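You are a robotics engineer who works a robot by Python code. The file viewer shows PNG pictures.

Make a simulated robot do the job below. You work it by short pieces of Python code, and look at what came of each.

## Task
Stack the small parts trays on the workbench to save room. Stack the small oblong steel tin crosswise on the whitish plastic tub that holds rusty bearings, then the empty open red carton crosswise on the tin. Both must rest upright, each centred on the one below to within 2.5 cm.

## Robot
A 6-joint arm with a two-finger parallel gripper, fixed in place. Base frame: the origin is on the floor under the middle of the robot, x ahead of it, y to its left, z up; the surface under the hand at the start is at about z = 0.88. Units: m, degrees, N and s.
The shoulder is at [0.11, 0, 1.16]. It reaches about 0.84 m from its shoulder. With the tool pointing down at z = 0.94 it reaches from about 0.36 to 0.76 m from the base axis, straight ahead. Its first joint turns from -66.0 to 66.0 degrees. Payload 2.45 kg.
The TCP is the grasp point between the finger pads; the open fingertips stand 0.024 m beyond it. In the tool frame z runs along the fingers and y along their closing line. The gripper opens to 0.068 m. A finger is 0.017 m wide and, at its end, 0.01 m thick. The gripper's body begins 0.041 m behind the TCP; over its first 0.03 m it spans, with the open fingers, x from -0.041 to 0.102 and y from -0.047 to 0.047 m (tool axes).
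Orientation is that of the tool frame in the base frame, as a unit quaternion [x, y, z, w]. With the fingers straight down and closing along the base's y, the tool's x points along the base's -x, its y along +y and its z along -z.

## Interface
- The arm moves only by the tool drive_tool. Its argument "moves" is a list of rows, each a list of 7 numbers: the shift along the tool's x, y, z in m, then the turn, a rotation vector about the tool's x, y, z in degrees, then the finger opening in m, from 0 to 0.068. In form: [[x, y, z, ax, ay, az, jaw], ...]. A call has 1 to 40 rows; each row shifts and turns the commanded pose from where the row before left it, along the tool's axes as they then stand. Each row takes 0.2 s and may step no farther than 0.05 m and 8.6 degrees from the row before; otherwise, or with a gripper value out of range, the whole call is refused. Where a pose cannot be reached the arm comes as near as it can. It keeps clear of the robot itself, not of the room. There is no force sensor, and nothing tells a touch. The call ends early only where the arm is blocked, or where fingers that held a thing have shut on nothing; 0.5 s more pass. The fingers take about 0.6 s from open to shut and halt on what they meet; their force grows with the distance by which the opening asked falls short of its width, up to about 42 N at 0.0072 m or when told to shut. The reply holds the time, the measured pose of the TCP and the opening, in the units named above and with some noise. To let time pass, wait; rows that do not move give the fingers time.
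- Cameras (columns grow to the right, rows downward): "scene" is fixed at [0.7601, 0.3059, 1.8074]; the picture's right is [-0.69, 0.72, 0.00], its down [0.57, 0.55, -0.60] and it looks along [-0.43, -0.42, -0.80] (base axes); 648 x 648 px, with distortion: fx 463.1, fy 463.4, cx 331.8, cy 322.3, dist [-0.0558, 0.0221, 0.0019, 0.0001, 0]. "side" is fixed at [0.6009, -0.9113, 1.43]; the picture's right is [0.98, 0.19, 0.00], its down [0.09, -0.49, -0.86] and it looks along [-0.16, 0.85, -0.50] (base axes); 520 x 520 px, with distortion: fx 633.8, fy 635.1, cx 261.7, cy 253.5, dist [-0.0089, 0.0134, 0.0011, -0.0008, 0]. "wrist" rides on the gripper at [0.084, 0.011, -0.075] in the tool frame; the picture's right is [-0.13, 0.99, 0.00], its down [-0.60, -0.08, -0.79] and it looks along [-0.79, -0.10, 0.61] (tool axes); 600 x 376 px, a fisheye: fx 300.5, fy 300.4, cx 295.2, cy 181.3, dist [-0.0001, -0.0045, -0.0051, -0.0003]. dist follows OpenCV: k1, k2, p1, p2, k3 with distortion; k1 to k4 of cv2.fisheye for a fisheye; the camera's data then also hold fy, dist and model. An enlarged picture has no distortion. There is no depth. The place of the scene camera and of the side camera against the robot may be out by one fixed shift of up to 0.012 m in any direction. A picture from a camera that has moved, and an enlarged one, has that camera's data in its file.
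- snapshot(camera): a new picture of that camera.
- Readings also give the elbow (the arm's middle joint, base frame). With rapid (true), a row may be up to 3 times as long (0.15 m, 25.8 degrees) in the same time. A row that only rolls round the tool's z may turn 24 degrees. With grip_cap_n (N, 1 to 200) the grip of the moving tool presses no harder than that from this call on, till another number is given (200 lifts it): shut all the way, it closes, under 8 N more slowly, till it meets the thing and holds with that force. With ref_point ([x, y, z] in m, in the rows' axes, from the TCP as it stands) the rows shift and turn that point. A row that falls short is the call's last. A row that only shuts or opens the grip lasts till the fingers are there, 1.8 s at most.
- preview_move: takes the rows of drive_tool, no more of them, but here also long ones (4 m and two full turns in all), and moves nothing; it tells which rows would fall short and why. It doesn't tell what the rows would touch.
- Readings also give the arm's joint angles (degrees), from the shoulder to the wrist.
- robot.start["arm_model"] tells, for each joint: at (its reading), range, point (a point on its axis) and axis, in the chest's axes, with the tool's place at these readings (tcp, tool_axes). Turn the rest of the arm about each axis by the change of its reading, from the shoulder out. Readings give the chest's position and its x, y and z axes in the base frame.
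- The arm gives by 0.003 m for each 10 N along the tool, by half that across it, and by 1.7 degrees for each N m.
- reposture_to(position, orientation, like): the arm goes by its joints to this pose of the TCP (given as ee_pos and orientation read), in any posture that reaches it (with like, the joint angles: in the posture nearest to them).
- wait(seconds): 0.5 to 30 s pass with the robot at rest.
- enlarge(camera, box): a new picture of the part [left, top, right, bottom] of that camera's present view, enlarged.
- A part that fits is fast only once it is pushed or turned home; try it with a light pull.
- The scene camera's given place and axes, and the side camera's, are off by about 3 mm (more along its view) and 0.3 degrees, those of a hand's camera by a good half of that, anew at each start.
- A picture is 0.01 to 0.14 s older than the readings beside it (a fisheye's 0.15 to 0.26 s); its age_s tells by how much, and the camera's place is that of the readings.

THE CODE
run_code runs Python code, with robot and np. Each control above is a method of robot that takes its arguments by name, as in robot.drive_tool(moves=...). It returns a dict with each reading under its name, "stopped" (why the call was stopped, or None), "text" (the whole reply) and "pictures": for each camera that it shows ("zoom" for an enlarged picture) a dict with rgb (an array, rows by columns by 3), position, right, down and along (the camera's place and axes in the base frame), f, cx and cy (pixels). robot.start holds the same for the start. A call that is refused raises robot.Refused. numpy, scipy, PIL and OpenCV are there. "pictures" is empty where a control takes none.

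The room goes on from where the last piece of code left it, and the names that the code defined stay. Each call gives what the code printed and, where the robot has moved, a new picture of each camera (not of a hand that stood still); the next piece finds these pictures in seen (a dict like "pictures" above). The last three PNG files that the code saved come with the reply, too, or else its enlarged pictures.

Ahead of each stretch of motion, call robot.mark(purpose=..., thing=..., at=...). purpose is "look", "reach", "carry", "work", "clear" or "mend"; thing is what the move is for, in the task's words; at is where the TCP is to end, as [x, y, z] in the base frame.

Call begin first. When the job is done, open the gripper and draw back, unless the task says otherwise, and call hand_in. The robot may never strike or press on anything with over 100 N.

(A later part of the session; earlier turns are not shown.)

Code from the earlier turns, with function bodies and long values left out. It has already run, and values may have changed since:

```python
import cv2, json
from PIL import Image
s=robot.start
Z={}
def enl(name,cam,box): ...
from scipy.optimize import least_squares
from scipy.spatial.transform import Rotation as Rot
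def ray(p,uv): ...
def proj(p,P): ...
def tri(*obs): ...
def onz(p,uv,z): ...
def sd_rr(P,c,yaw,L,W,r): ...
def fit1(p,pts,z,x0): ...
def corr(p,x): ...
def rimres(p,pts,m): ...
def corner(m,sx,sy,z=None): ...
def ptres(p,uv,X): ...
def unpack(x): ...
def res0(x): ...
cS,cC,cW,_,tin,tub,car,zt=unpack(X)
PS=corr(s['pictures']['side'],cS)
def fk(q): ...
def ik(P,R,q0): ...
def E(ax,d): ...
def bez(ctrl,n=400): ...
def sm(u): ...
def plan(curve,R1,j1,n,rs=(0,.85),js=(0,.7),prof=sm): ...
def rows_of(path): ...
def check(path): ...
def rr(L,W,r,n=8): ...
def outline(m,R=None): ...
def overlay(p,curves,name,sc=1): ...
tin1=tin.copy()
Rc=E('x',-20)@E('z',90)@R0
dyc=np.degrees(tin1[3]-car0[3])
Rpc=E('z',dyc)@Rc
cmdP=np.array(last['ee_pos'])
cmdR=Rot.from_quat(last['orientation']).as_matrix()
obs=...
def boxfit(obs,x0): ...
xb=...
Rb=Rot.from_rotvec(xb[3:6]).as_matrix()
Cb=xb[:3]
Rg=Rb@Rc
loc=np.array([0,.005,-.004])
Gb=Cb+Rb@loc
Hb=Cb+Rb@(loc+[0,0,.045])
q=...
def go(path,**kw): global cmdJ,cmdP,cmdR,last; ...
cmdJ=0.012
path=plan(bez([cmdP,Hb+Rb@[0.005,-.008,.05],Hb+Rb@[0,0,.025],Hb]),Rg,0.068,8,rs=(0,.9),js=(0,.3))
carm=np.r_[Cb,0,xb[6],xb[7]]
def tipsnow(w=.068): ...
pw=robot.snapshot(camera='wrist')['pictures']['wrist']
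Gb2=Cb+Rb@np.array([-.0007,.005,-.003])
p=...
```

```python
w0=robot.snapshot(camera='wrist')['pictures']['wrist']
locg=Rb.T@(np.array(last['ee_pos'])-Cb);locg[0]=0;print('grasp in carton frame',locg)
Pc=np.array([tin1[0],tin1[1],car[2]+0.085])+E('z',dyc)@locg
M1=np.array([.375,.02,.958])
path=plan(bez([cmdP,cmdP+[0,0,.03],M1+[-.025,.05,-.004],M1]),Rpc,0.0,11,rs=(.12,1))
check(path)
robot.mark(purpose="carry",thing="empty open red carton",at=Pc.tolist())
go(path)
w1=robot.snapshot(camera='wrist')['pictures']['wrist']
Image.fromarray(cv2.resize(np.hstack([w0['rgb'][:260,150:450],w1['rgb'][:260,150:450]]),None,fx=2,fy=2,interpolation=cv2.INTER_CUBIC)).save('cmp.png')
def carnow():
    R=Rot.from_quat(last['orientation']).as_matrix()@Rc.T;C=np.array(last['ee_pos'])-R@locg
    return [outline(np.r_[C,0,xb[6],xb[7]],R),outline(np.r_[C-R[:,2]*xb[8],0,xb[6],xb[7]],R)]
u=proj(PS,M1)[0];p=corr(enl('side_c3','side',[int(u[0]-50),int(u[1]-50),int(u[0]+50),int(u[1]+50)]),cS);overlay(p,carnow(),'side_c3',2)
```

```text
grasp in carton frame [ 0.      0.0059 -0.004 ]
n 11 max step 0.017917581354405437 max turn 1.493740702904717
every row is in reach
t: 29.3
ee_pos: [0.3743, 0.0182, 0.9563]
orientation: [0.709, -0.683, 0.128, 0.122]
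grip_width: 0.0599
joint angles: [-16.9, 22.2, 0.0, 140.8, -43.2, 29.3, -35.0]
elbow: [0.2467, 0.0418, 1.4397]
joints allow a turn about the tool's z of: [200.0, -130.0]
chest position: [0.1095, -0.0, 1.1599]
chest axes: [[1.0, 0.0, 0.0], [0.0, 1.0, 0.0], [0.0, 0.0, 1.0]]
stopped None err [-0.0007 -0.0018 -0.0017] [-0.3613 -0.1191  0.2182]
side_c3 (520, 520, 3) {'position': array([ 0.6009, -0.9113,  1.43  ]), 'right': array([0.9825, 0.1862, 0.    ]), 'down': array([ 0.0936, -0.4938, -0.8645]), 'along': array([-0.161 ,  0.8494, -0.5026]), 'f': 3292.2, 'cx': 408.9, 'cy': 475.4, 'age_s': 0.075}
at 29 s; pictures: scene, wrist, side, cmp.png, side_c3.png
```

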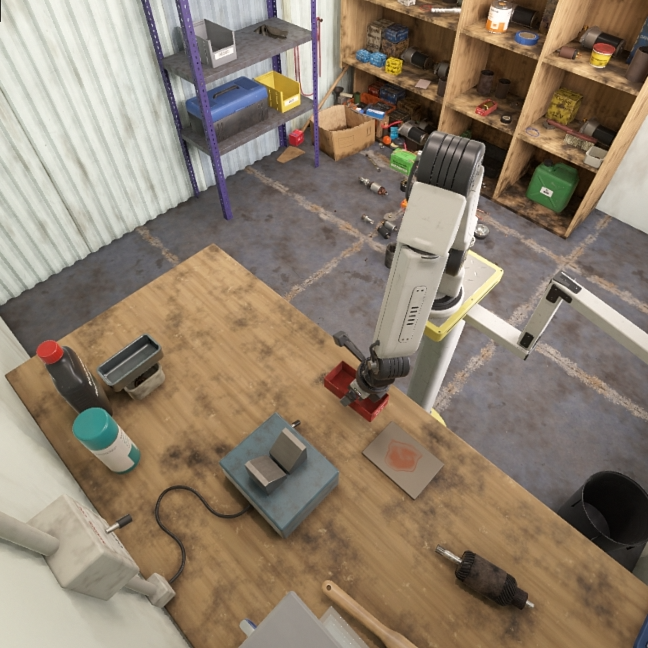

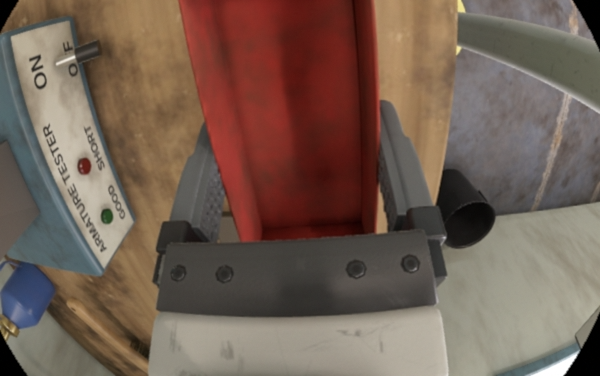

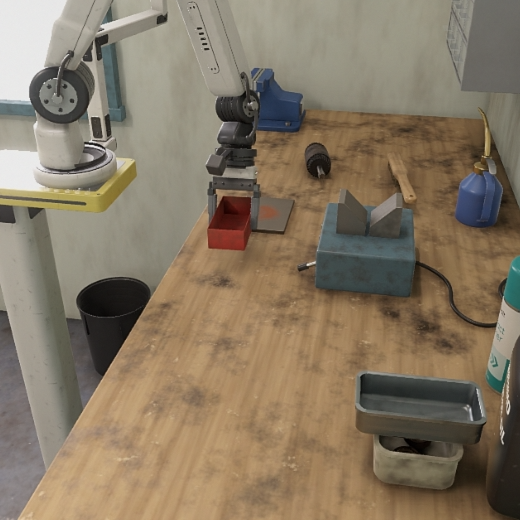

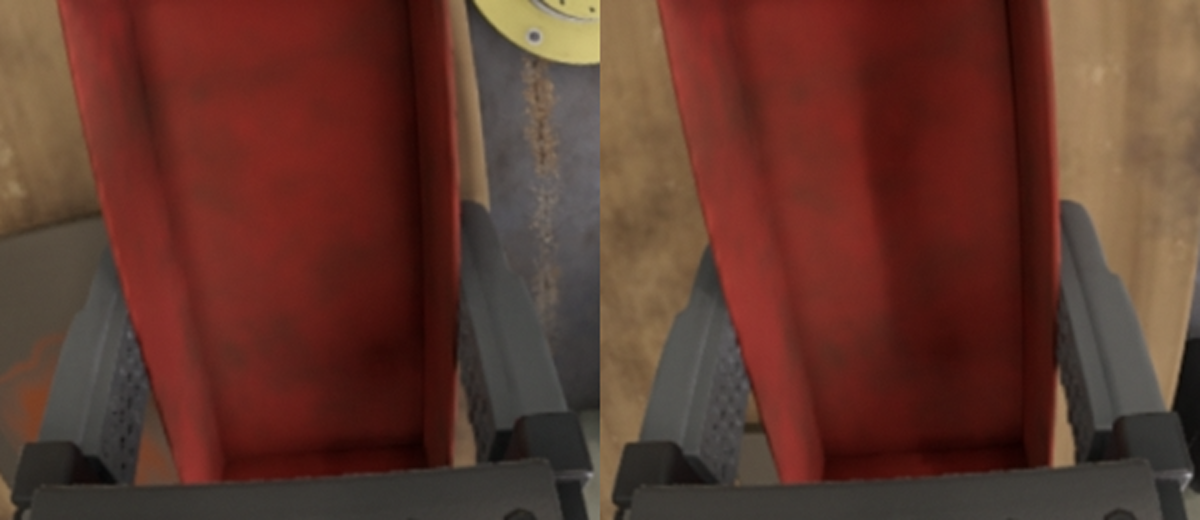

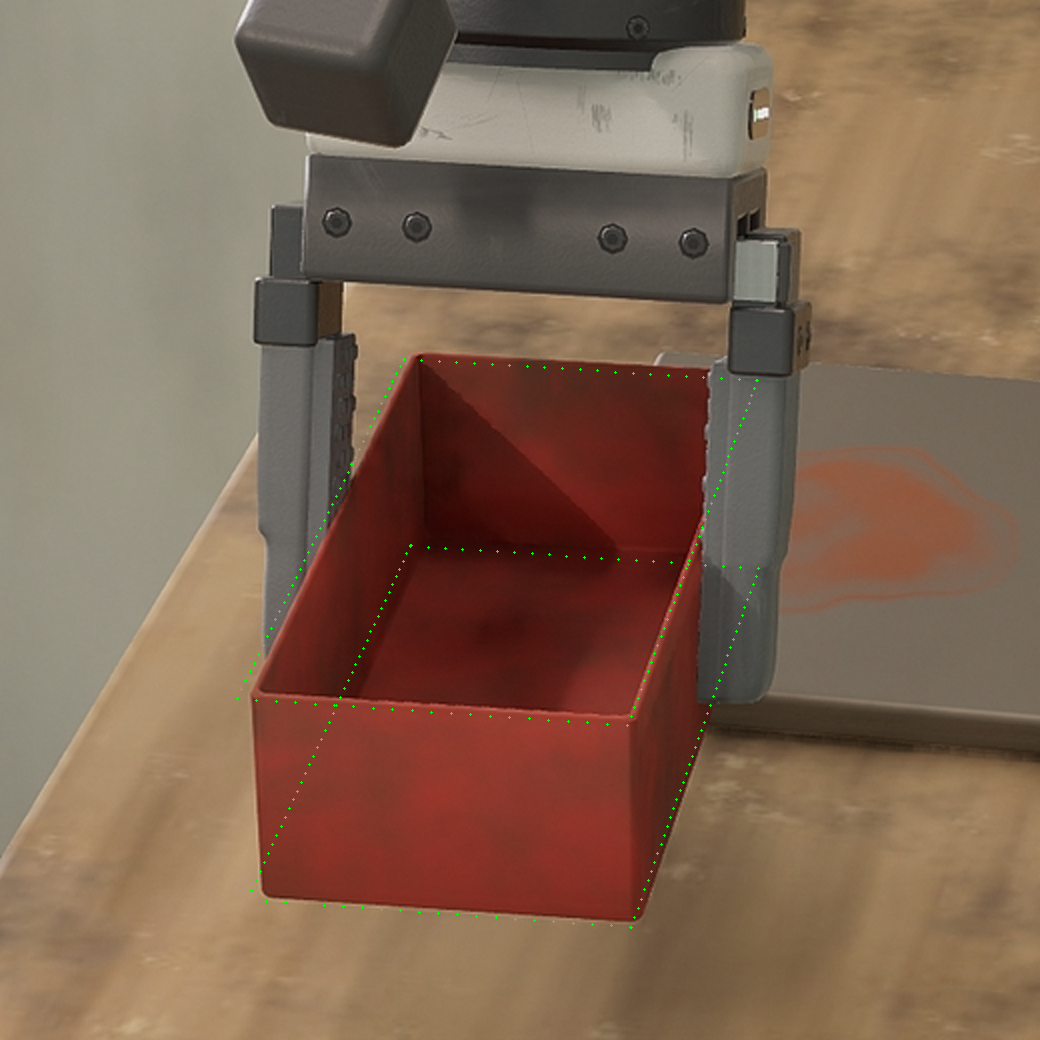

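```python
Hp=Pc+[0,0,.014]
path=plan(bez([cmdP,[.41,-.12,.985],[.47,-.27,1.05],Hp+[-.05,0.012,.05],Hp+[-.002,0,.035],Hp]),Rpc,0.0,24)
q=np.array(last['joint angles'])
for p_,r_,j_ in path:
    q,e=ik(p_,r_,q);print(p_,np.round(q,1),round(e,4))
t=robot.preview_move(moves=rows_of(path))['text'];print(t)
if 'every row is in reach' in t:
    robot.mark(purpose="carry",thing="empty open red carton",at=Pc.tolist())
    go(path)
    p=enl('side_h','side',[330,300,520,490]);overlay(corr(p,cS),carnow()+[outline(tin1)],'side_h',2)
    p=enl('sc_h','scene',[72,300,182,410]);overlay(corr(p,cC),[carnow()[0],outline(tin1)],'sc_h')
```

```text
[0.3757 0.0174 0.9585] [-16.4  21.8   0.  140.6 -42.2  29.6 -36.4] 0.0
[0.3776 0.0099 0.96  ] [-14.8  21.5   0.  140.7 -42.7  29.4 -37.5] 0.0
[ 0.3807 -0.0019  0.9626] [-12.3  20.9   0.  140.7 -43.5  29.3 -39.4] 0.0
[ 0.3852 -0.0176  0.9662] [ -8.9  20.3   0.  140.5 -44.2  29.1 -42.2] 0.0
[ 0.391  -0.0366  0.9709] [ -4.9  19.6   0.  139.9 -44.7  29.1 -46. ] 0.0
[ 0.3983 -0.0585  0.9766] [ -0.4  19.1   0.  138.7 -44.6  29.1 -50.8] 0.0
[ 0.4074 -0.0825  0.9832] [  4.2  18.8   0.  136.9 -43.9  29.4 -56.6] 0.0
[ 0.4183 -0.1082  0.9905] [  8.8  19.    0.  134.2 -42.5  29.8 -63. ] 0.0
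[ 0.4311 -0.135   0.9983] [ 13.1  19.6   0.  130.7 -40.4  30.6 -69.7] 0.0
[ 0.4459 -0.1624  1.0062] [ 16.9  20.9   0.  126.4 -37.9  31.8 -76.5] 0.0
[ 0.4626 -0.1898  1.0141] [ 20.2  22.7   0.  121.2 -35.2  33.3 -82.9] 0.0
[ 0.4811 -0.2167  1.0215] [ 22.9  25.2   0.  115.3 -32.5  35.3 -88.7] 0.0
[ 0.5011 -0.2428  1.0282] [ 25.1  28.2   0.  108.8 -30.   37.6 -93.9] 0.0
[ 0.5223 -0.2674  1.034 ] [ 26.7  31.6   0.  101.7 -27.7  40.2 -98.3] 0.0
[ 0.5444 -0.2903  1.0386] [  28.    35.5    0.    94.1  -25.7   43.1 -102.1] 0.0
[ 0.5667 -0.3112  1.0418] [  28.8   39.7    0.    86.1  -24.    46.3 -105.3] 0.0
[ 0.5888 -0.3296  1.0435] [  29.4   44.2    0.    77.7  -22.6   49.6 -107.9] 0.0
[ 0.61   -0.3455  1.0434] [  29.8   49.     0.    69.1  -21.4   53.  -110.1] 0.0
[ 0.6297 -0.3585  1.0413] [  29.9   54.     0.    60.3  -20.4   56.5 -111.9] 0.0
[ 0.647  -0.3685  1.0369] [  29.9   59.1    0.    51.7  -19.6   59.9 -113.3] 0.0
[ 0.6605 -0.375   1.0296] [  29.8   63.9    0.    43.9  -19.1   62.7 -114.3] 0.0
[ 0.6682 -0.378   1.0203] [  29.7   67.3    0.    39.1  -18.9   64.1 -114.8] 0.0
[ 0.6704 -0.3786  1.0129] [  29.6   68.7    0.    37.6  -18.9   64.1 -114.7] 0.0
[ 0.6707 -0.3786  1.0102] [  29.6   69.     0.    37.5  -18.9   64.  -114.6] 0.0
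every row is in reach
t: 34.6
ee_pos: [0.6705, -0.3792, 1.0103]
orientation: [0.708, -0.685, 0.126, 0.123]
grip_width: 0.0599
joint angles: [29.7, 68.8, 0.0, 37.9, -19.1, 63.7, -114.6]
elbow: [0.3742, -0.1524, 1.2478]
joints allow a turn about the tool's z of: [280.0, -50.0]
chest position: [0.1095, -0.0, 1.1599]
chest axes: [[1.0, 0.0, 0.0], [0.0, 1.0, 0.0], [0.0, 0.0, 1.0]]
stopped None err [-0.0002 -0.0006  0.0001] [-0.2706  0.0796 -0.0644]
side_h (520, 520, 3) {'position': array([ 0.6009, -0.9113,  1.43  ]), 'right': array([0.9825, 0.1862, 0.    ]), 'down': array([ 0.0936, -0.4938, -0.8645]), 'along': array([-0.161 ,  0.8494, -0.5026]), 'f': 1730.6, 'cx': -186.6, 'cy': -125.7, 'age_s': 0.065}
sc_h (648, 648, 3) {'position': array([0.7601, 0.3059, 1.8074]), 'right': array([-0.6949,  0.7191,  0.    ]), 'down': array([ 0.5734,  0.5541, -0.6034]), 'along': array([-0.4339, -0.4193, -0.7974]), 'f': 2642.4, 'cx': 1507.5, 'cy': 135.8, 'age_s': 0.065}
at 35 s; pictures: scene, wrist, side, side_h.png, sc_h.png
```

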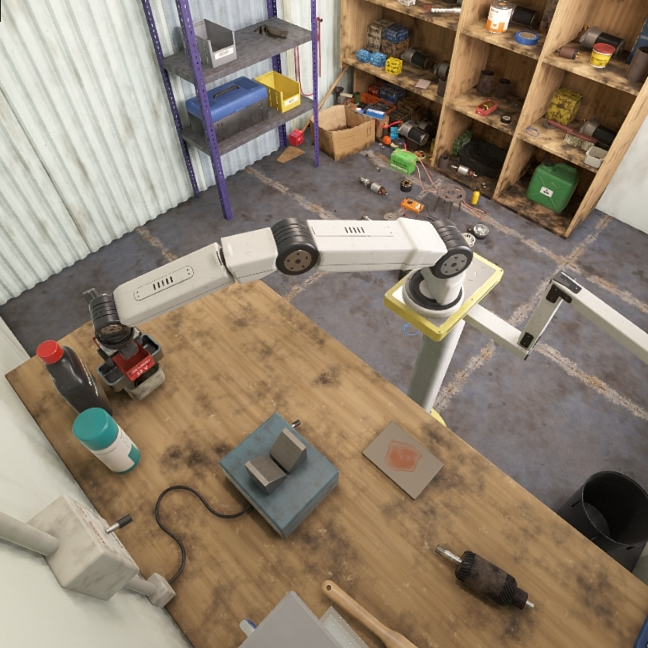

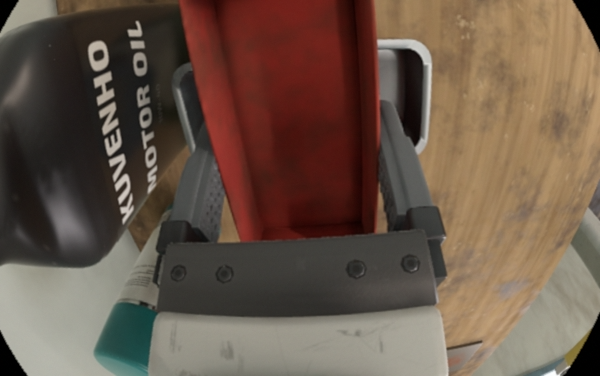

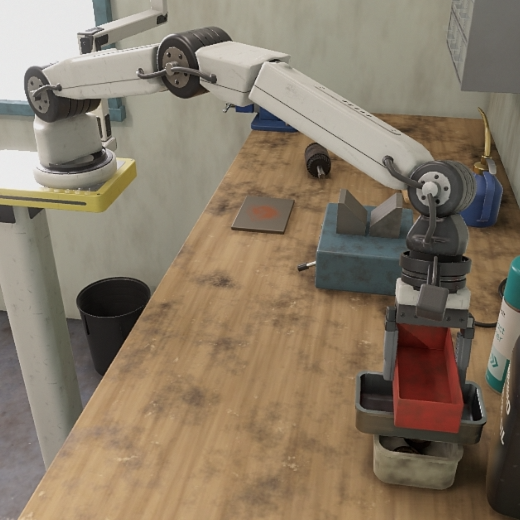

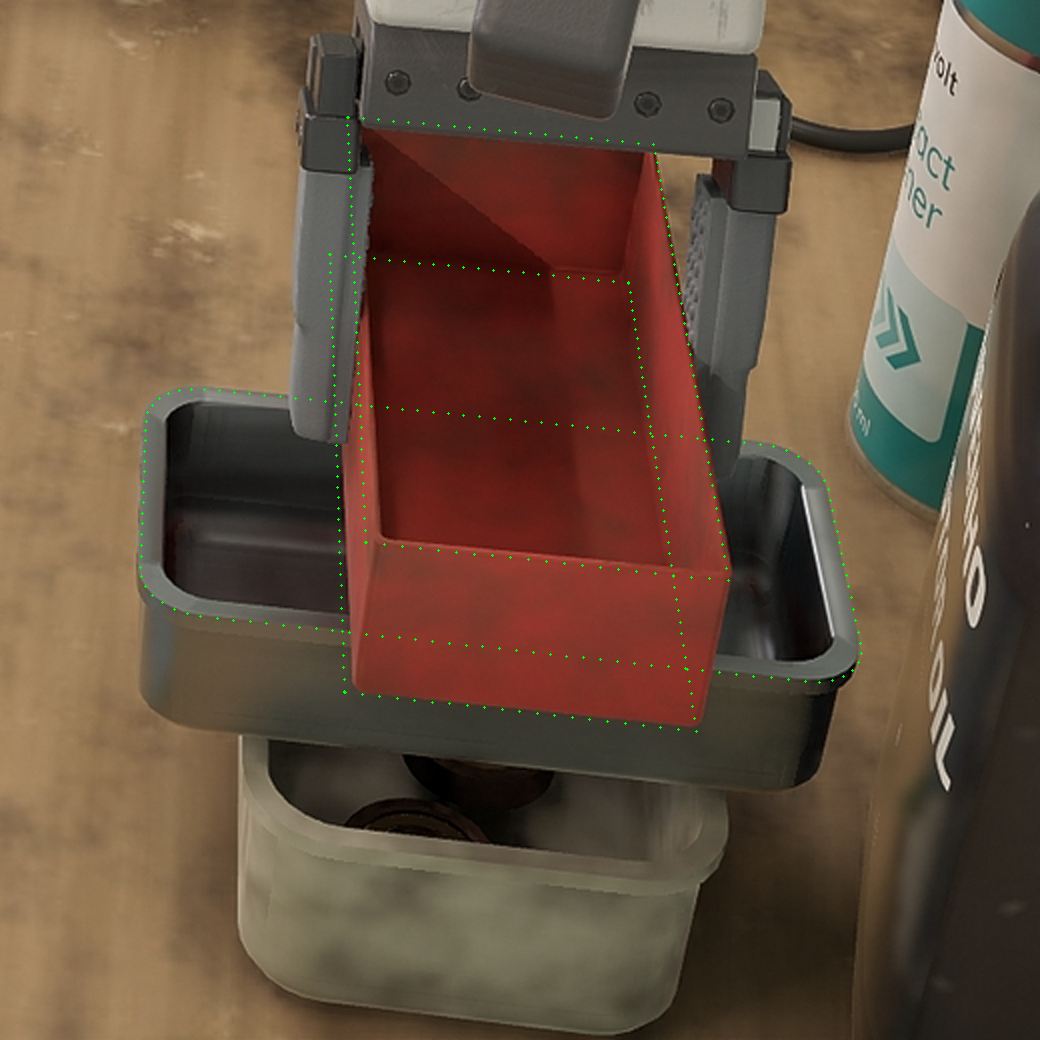

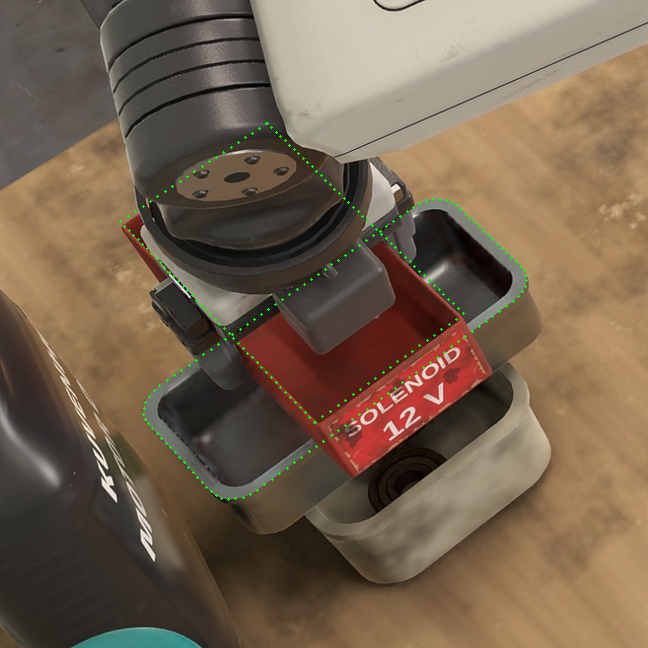

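```python
Pc2=Pc+[-.0005,0,-.0003]
robot.mark(purpose="carry",thing="empty open red carton",at=Pc2.tolist())
go(plan(bez([cmdP,Pc2]),Rpc,0.0,5))
p=enl('side_h','side',[330,300,520,490]);overlay(corr(p,cS),carnow()+[outline(tin1)],'side_h',2)
p=enl('sc_h','scene',[72,300,182,410]);overlay(corr(p,cC),carnow()+[outline(tin1)],'sc_h')
print(carnow()[1][:,2].mean())
```

```text
t: 35.9
ee_pos: [0.6704, -0.3786, 0.9971]
orientation: [0.708, -0.685, 0.126, 0.123]
grip_width: 0.0599
joint angles: [29.7, 70.1, 0.0, 37.7, -19.2, 62.6, -114.2]
elbow: [0.3752, -0.1553, 1.2407]
joints allow a turn about the tool's z of: [280.0, -50.0]
chest position: [0.1095, -0.0, 1.1599]
chest axes: [[1.0, 0.0, 0.0], [0.0, 1.0, 0.0], [0.0, 0.0, 1.0]]
stopped None err [0.0002 0.     0.0012] [-0.2706  0.0796 -0.0644]
side_h (520, 520, 3) {'position': array([ 0.6009, -0.9113,  1.43  ]), 'right': array([0.9825, 0.1862, 0.    ]), 'down': array([ 0.0936, -0.4938, -0.8645]), 'along': array([-0.161 ,  0.8494, -0.5026]), 'f': 1730.6, 'cx': -186.6, 'cy': -125.7, 'age_s': 0.084}
sc_h (648, 648, 3) {'position': array([0.7601, 0.3059, 1.8074]), 'right': array([-0.6949,  0.7191,  0.    ]), 'down': array([ 0.5734,  0.5541, -0.6034]), 'along': array([-0.4339, -0.4193, -0.7974]), 'f': 2642.4, 'cx': 1507.5, 'cy': 135.8, 'age_s': 0.083}
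0.9658232290466189
at 36 s; pictures: scene, wrist, side, side_h.png, sc_h.png
```

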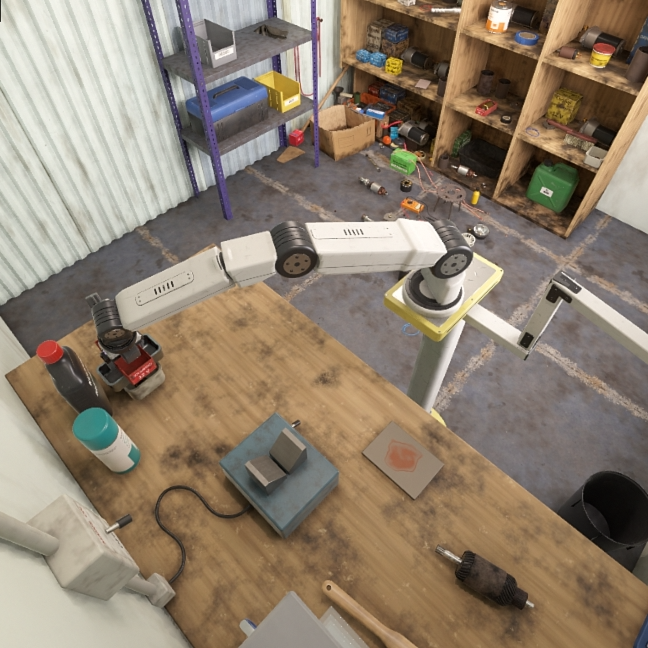

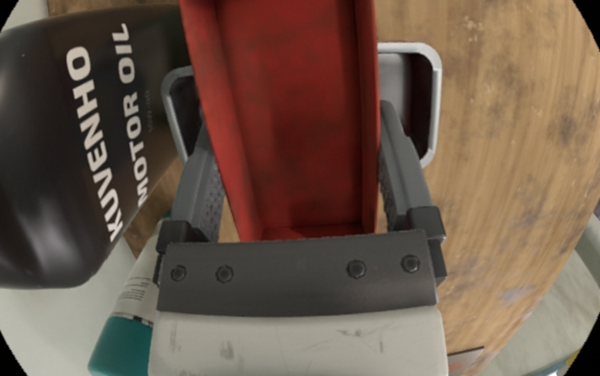

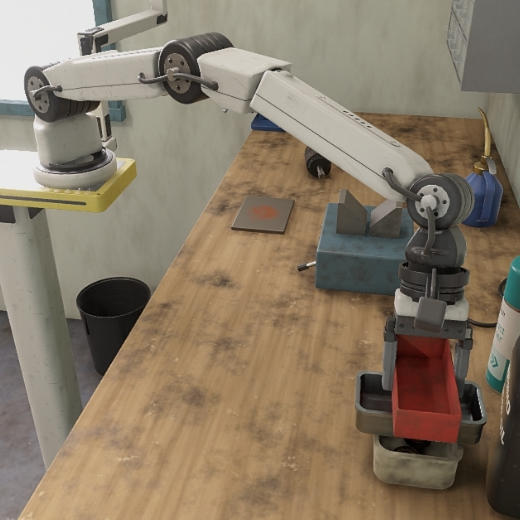

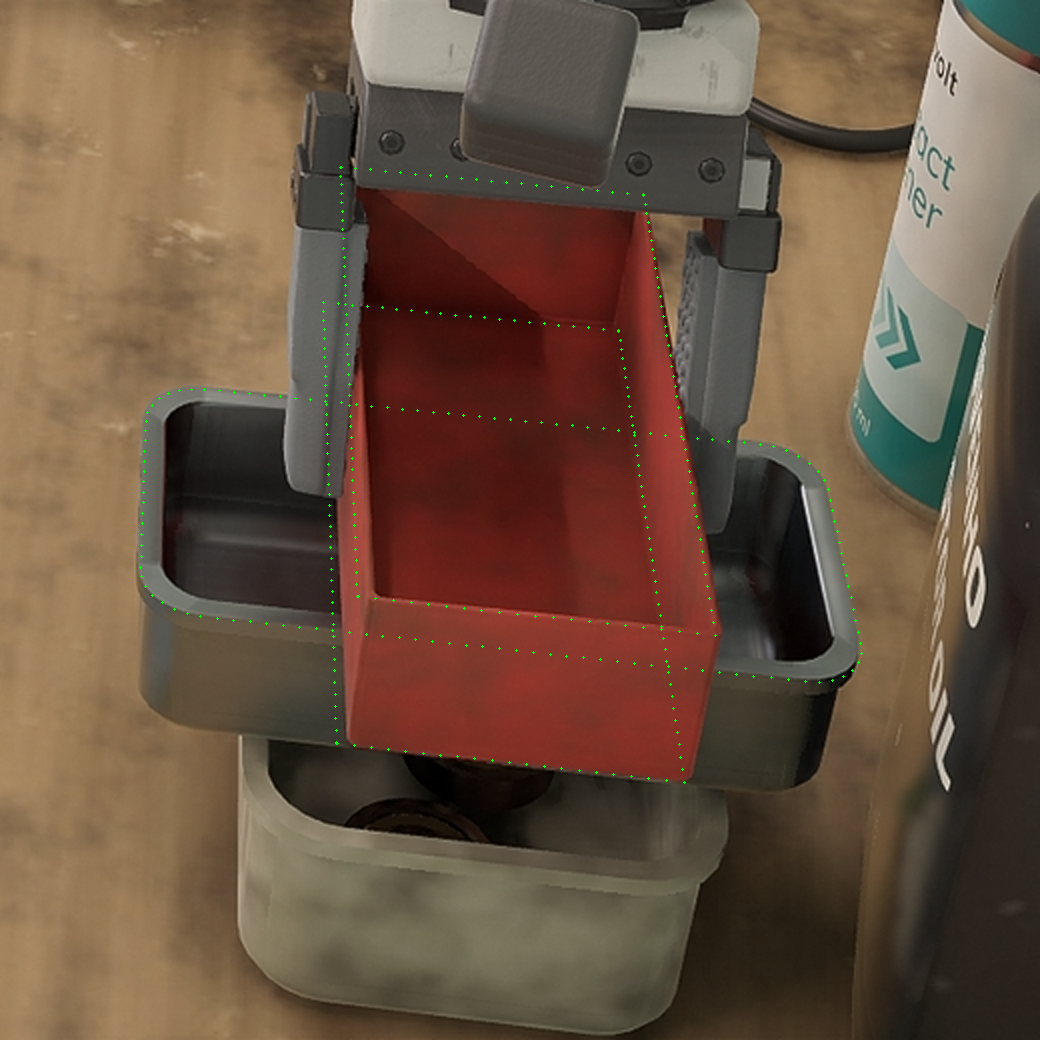

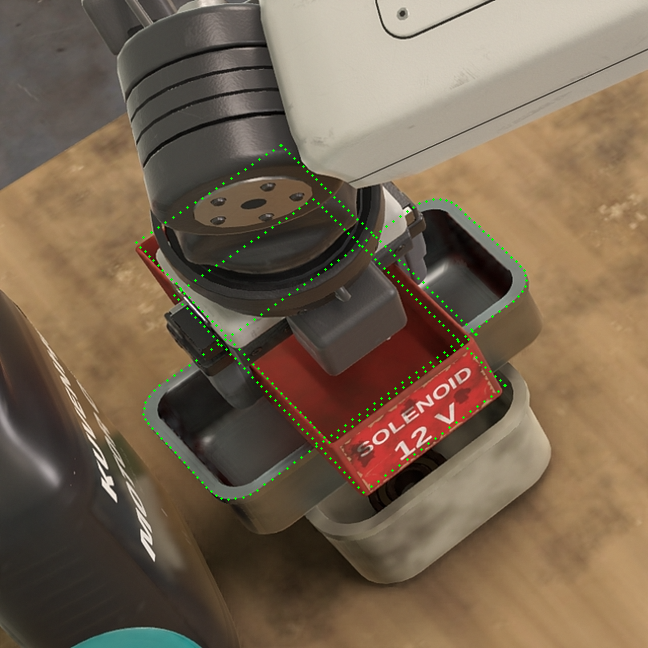

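```python
back=-Rpc[:,2]
End=cmdP+np.array([-.06,.08,.13])
path=plan(bez([cmdP,cmdP+back*.06,cmdP+back*.09,cmdP+back*.115,End]),Rpc,0.068,11)
path=[(a,b,.068) for a,b,_ in path]
for a,_,_ in path: print(Rpc.T@(a-cmdP))
t=robot.preview_move(moves=rows_of(path))['text'];print(t)
robot.mark(purpose="clear",thing="empty open red carton",at=End.tolist())
go([(cmdP,cmdR,.068)])
if 'every row is in reach' in t and last['grip_width']>.066:
    go(path)
car2=np.r_[tin1[:2],car[2]+.085,tin1[3],xb[6],xb[7]]
p=enl('side_f','side',[330,310,520,500]);overlay(corr(p,cS),[outline(car2),outline(tin1),outline(tub)],'side_f',2)
p=enl('sc_f','scene',[78,312,178,412]);overlay(corr(p,cC),[outline(car2),outline(tin1),outline(tub)],'sc_f')
```

```text
[-0.      0.     -0.0042]
[-0.      0.     -0.0156]
[-0.      0.     -0.0326]
[-0.0002  0.0003 -0.0536]
[-0.0011  0.0019 -0.077 ]
[-0.0044  0.0077 -0.1002]
[-0.011   0.0194 -0.1194]
[-0.0189  0.0332 -0.1331]
[-0.0259  0.0455 -0.1425]
[-0.0308  0.0541 -0.1482]
[-0.0326  0.0573 -0.1502]
every row is in reach
t: 36.5
ee_pos: [0.6704, -0.3785, 0.9968]
orientation: [0.707, -0.685, 0.125, 0.123]
grip_width: 0.068
joint angles: [29.7, 70.2, 0.0, 37.7, -19.2, 62.7, -114.2]
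elbow: [0.3752, -0.1553, 1.2407]
joints allow a turn about the tool's z of: [280.0, -50.0]
chest position: [0.1095, -0.0, 1.1599]
chest axes: [[1.0, 0.0, 0.0], [0.0, 1.0, 0.0], [0.0, 0.0, 1.0]]
stopped None err [0.0002 0.0001 0.0009] [-0.2062  0.1465 -0.1567]
t: 39.1
ee_pos: [0.6099, -0.299, 1.1261]
orientation: [0.708, -0.685, 0.126, 0.123]
grip_width: 0.068
joint angles: [25.5, 38.9, 0.0, 72.3, -20.5, 60.8, -108.7]
elbow: [0.3085, -0.0908, 1.3902]
joints allow a turn about the tool's z of: [280.0, -60.0]
chest position: [0.1095, -0.0, 1.1599]
chest axes: [[1.0, 0.0, 0.0], [0.0, 1.0, 0.0], [0.0, 0.0, 1.0]]
stopped None err [-0.0003 -0.0004  0.0002] [-0.2706  0.0796 -0.0644]
side_f (520, 520, 3) {'position': array([ 0.6009, -0.9113,  1.43  ]), 'right': array([0.9825, 0.1862, 0.    ]), 'down': array([ 0.0936, -0.4938, -0.8645]), 'along': array([-0.161 ,  0.8494, -0.5026]), 'f': 1730.6, 'cx': -186.6, 'cy': -153.0, 'age_s': 0.088}
sc_f (648, 648, 3) {'position': array([0.7601, 0.3059, 1.8074]), 'right': array([-0.6949,  0.7191,  0.    ]), 'down': array([ 0.5734,  0.5541, -0.6034]), 'along': array([-0.4339, -0.4193, -0.7974]), 'f': 2906.5, 'cx': 1619.1, 'cy': 72.6, 'age_s': 0.088}
at 39 s; pictures: scene, wrist, side, side_f.png, sc_f.png
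```

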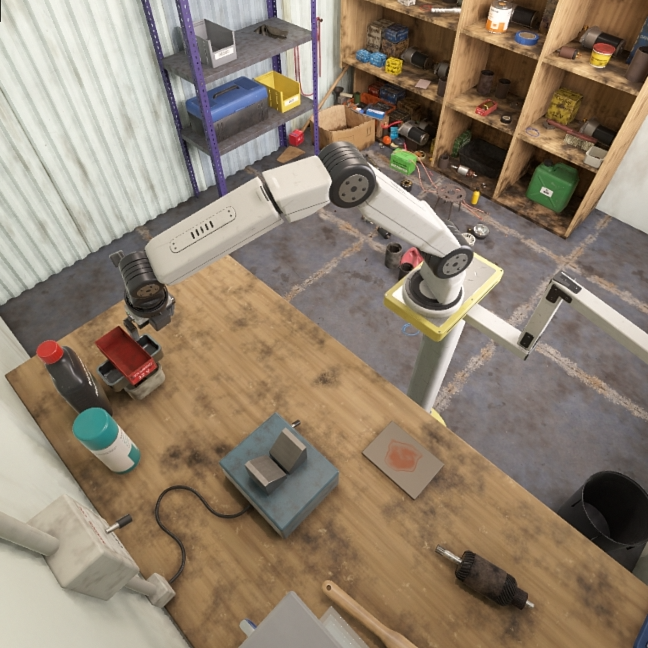

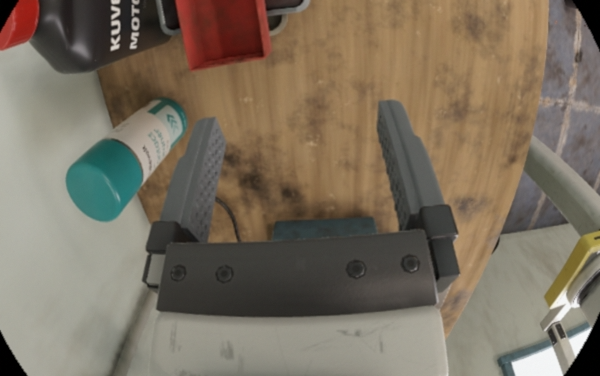

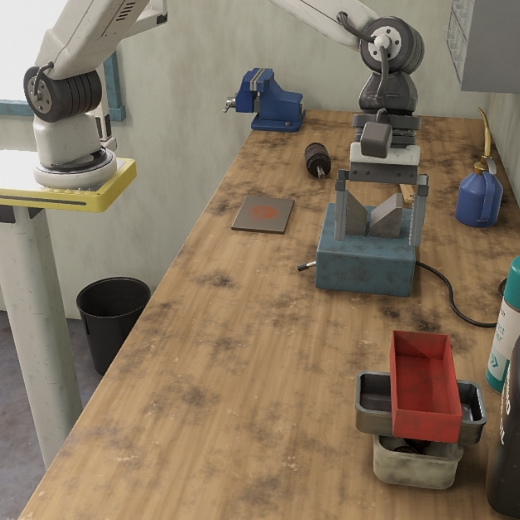

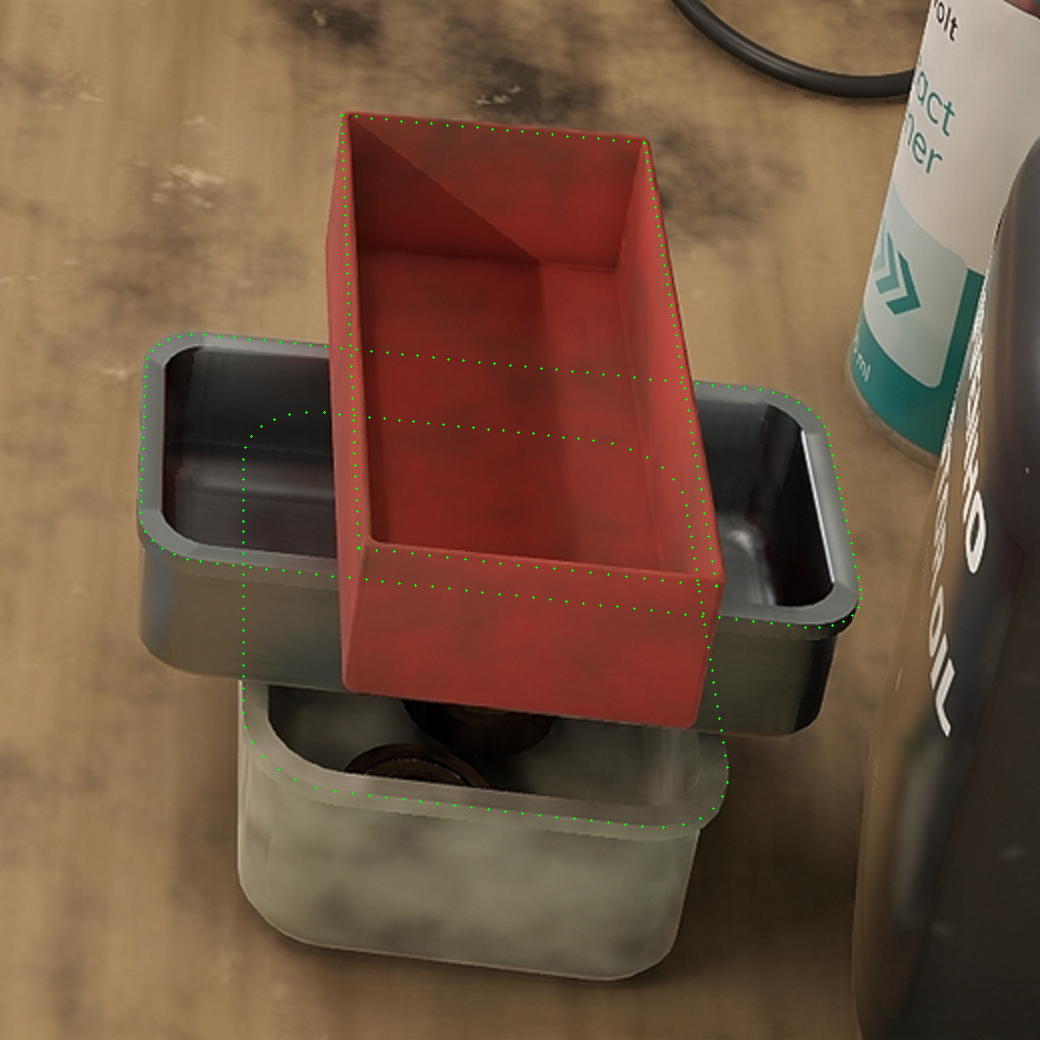

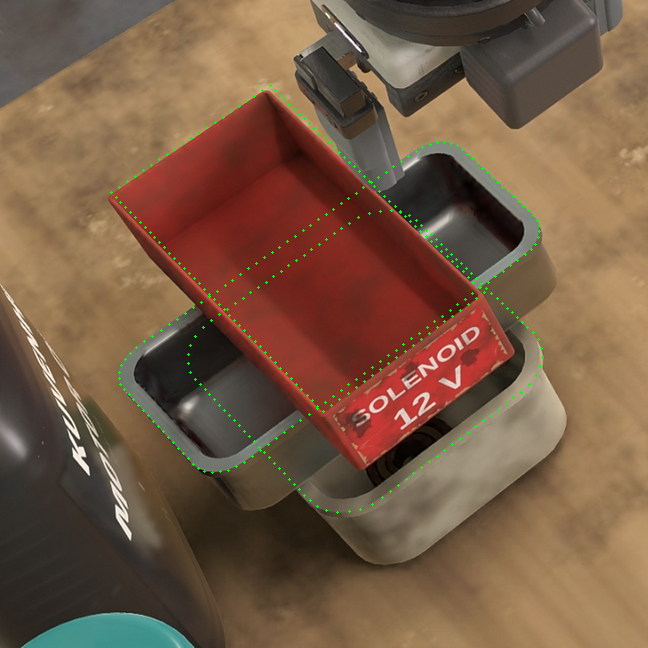

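```python
o=[(corr(Z['side_f'],cS),[((183,271),-1,-1,0),((362,290),1,-1,0),((324,69),1,1,0),((172,55),-1,1,0),((173,345),-1,-1,1),((347,363),1,-1,1)]),
(corr(Z['sc_f'],cC),[((109,198),1,-1,0),((265,90),-1,-1,0),((482,291),-1,1,0),((320,413),1,1,0),((360,471),1,1,1),((515,354),-1,1,1)])]
xf,e=boxfit(o,[.67,-.385,1.0,0,0,0]);print('carton',xf[:3],np.degrees(xf[3:6]),e)
print('carton-tin',xf[:2]-tin1[:2],'tin-tub',tin1[:2]-tub[:2])
a=s['pictures']['scene']['rgb'];b=robot.snapshot(camera='scene')['pictures']['scene']['rgb']
Image.fromarray(np.clip(np.abs(a.astype(int)-b)*3,0,255).astype(np.uint8)).save('diff.png')
```

```text
carton [ 0.6722 -0.3834  1.0007] [ 0.3256 -0.0223  2.2787] 0.00035906338105215225
carton-tin [0.0013 0.0011] tin-tub [-0.001  0.   ]
at 39 s; pictures: diff.png
```

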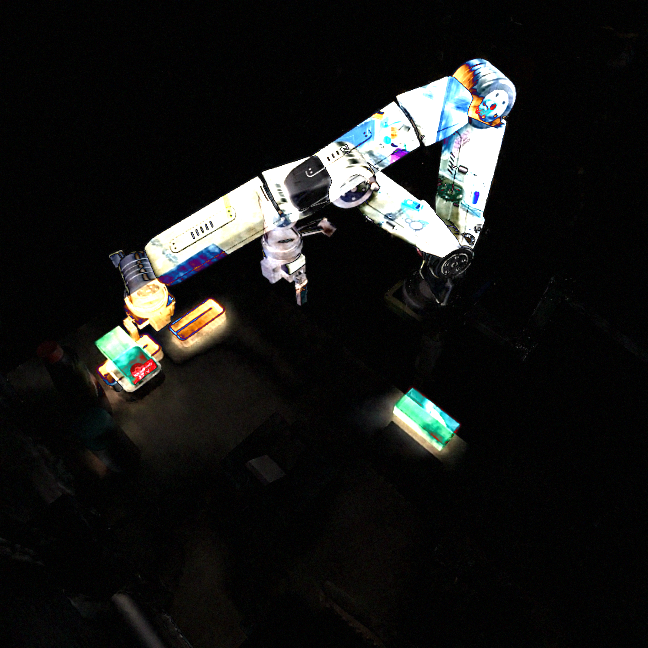

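Request:
hand_in()

```text
Handed in.
```

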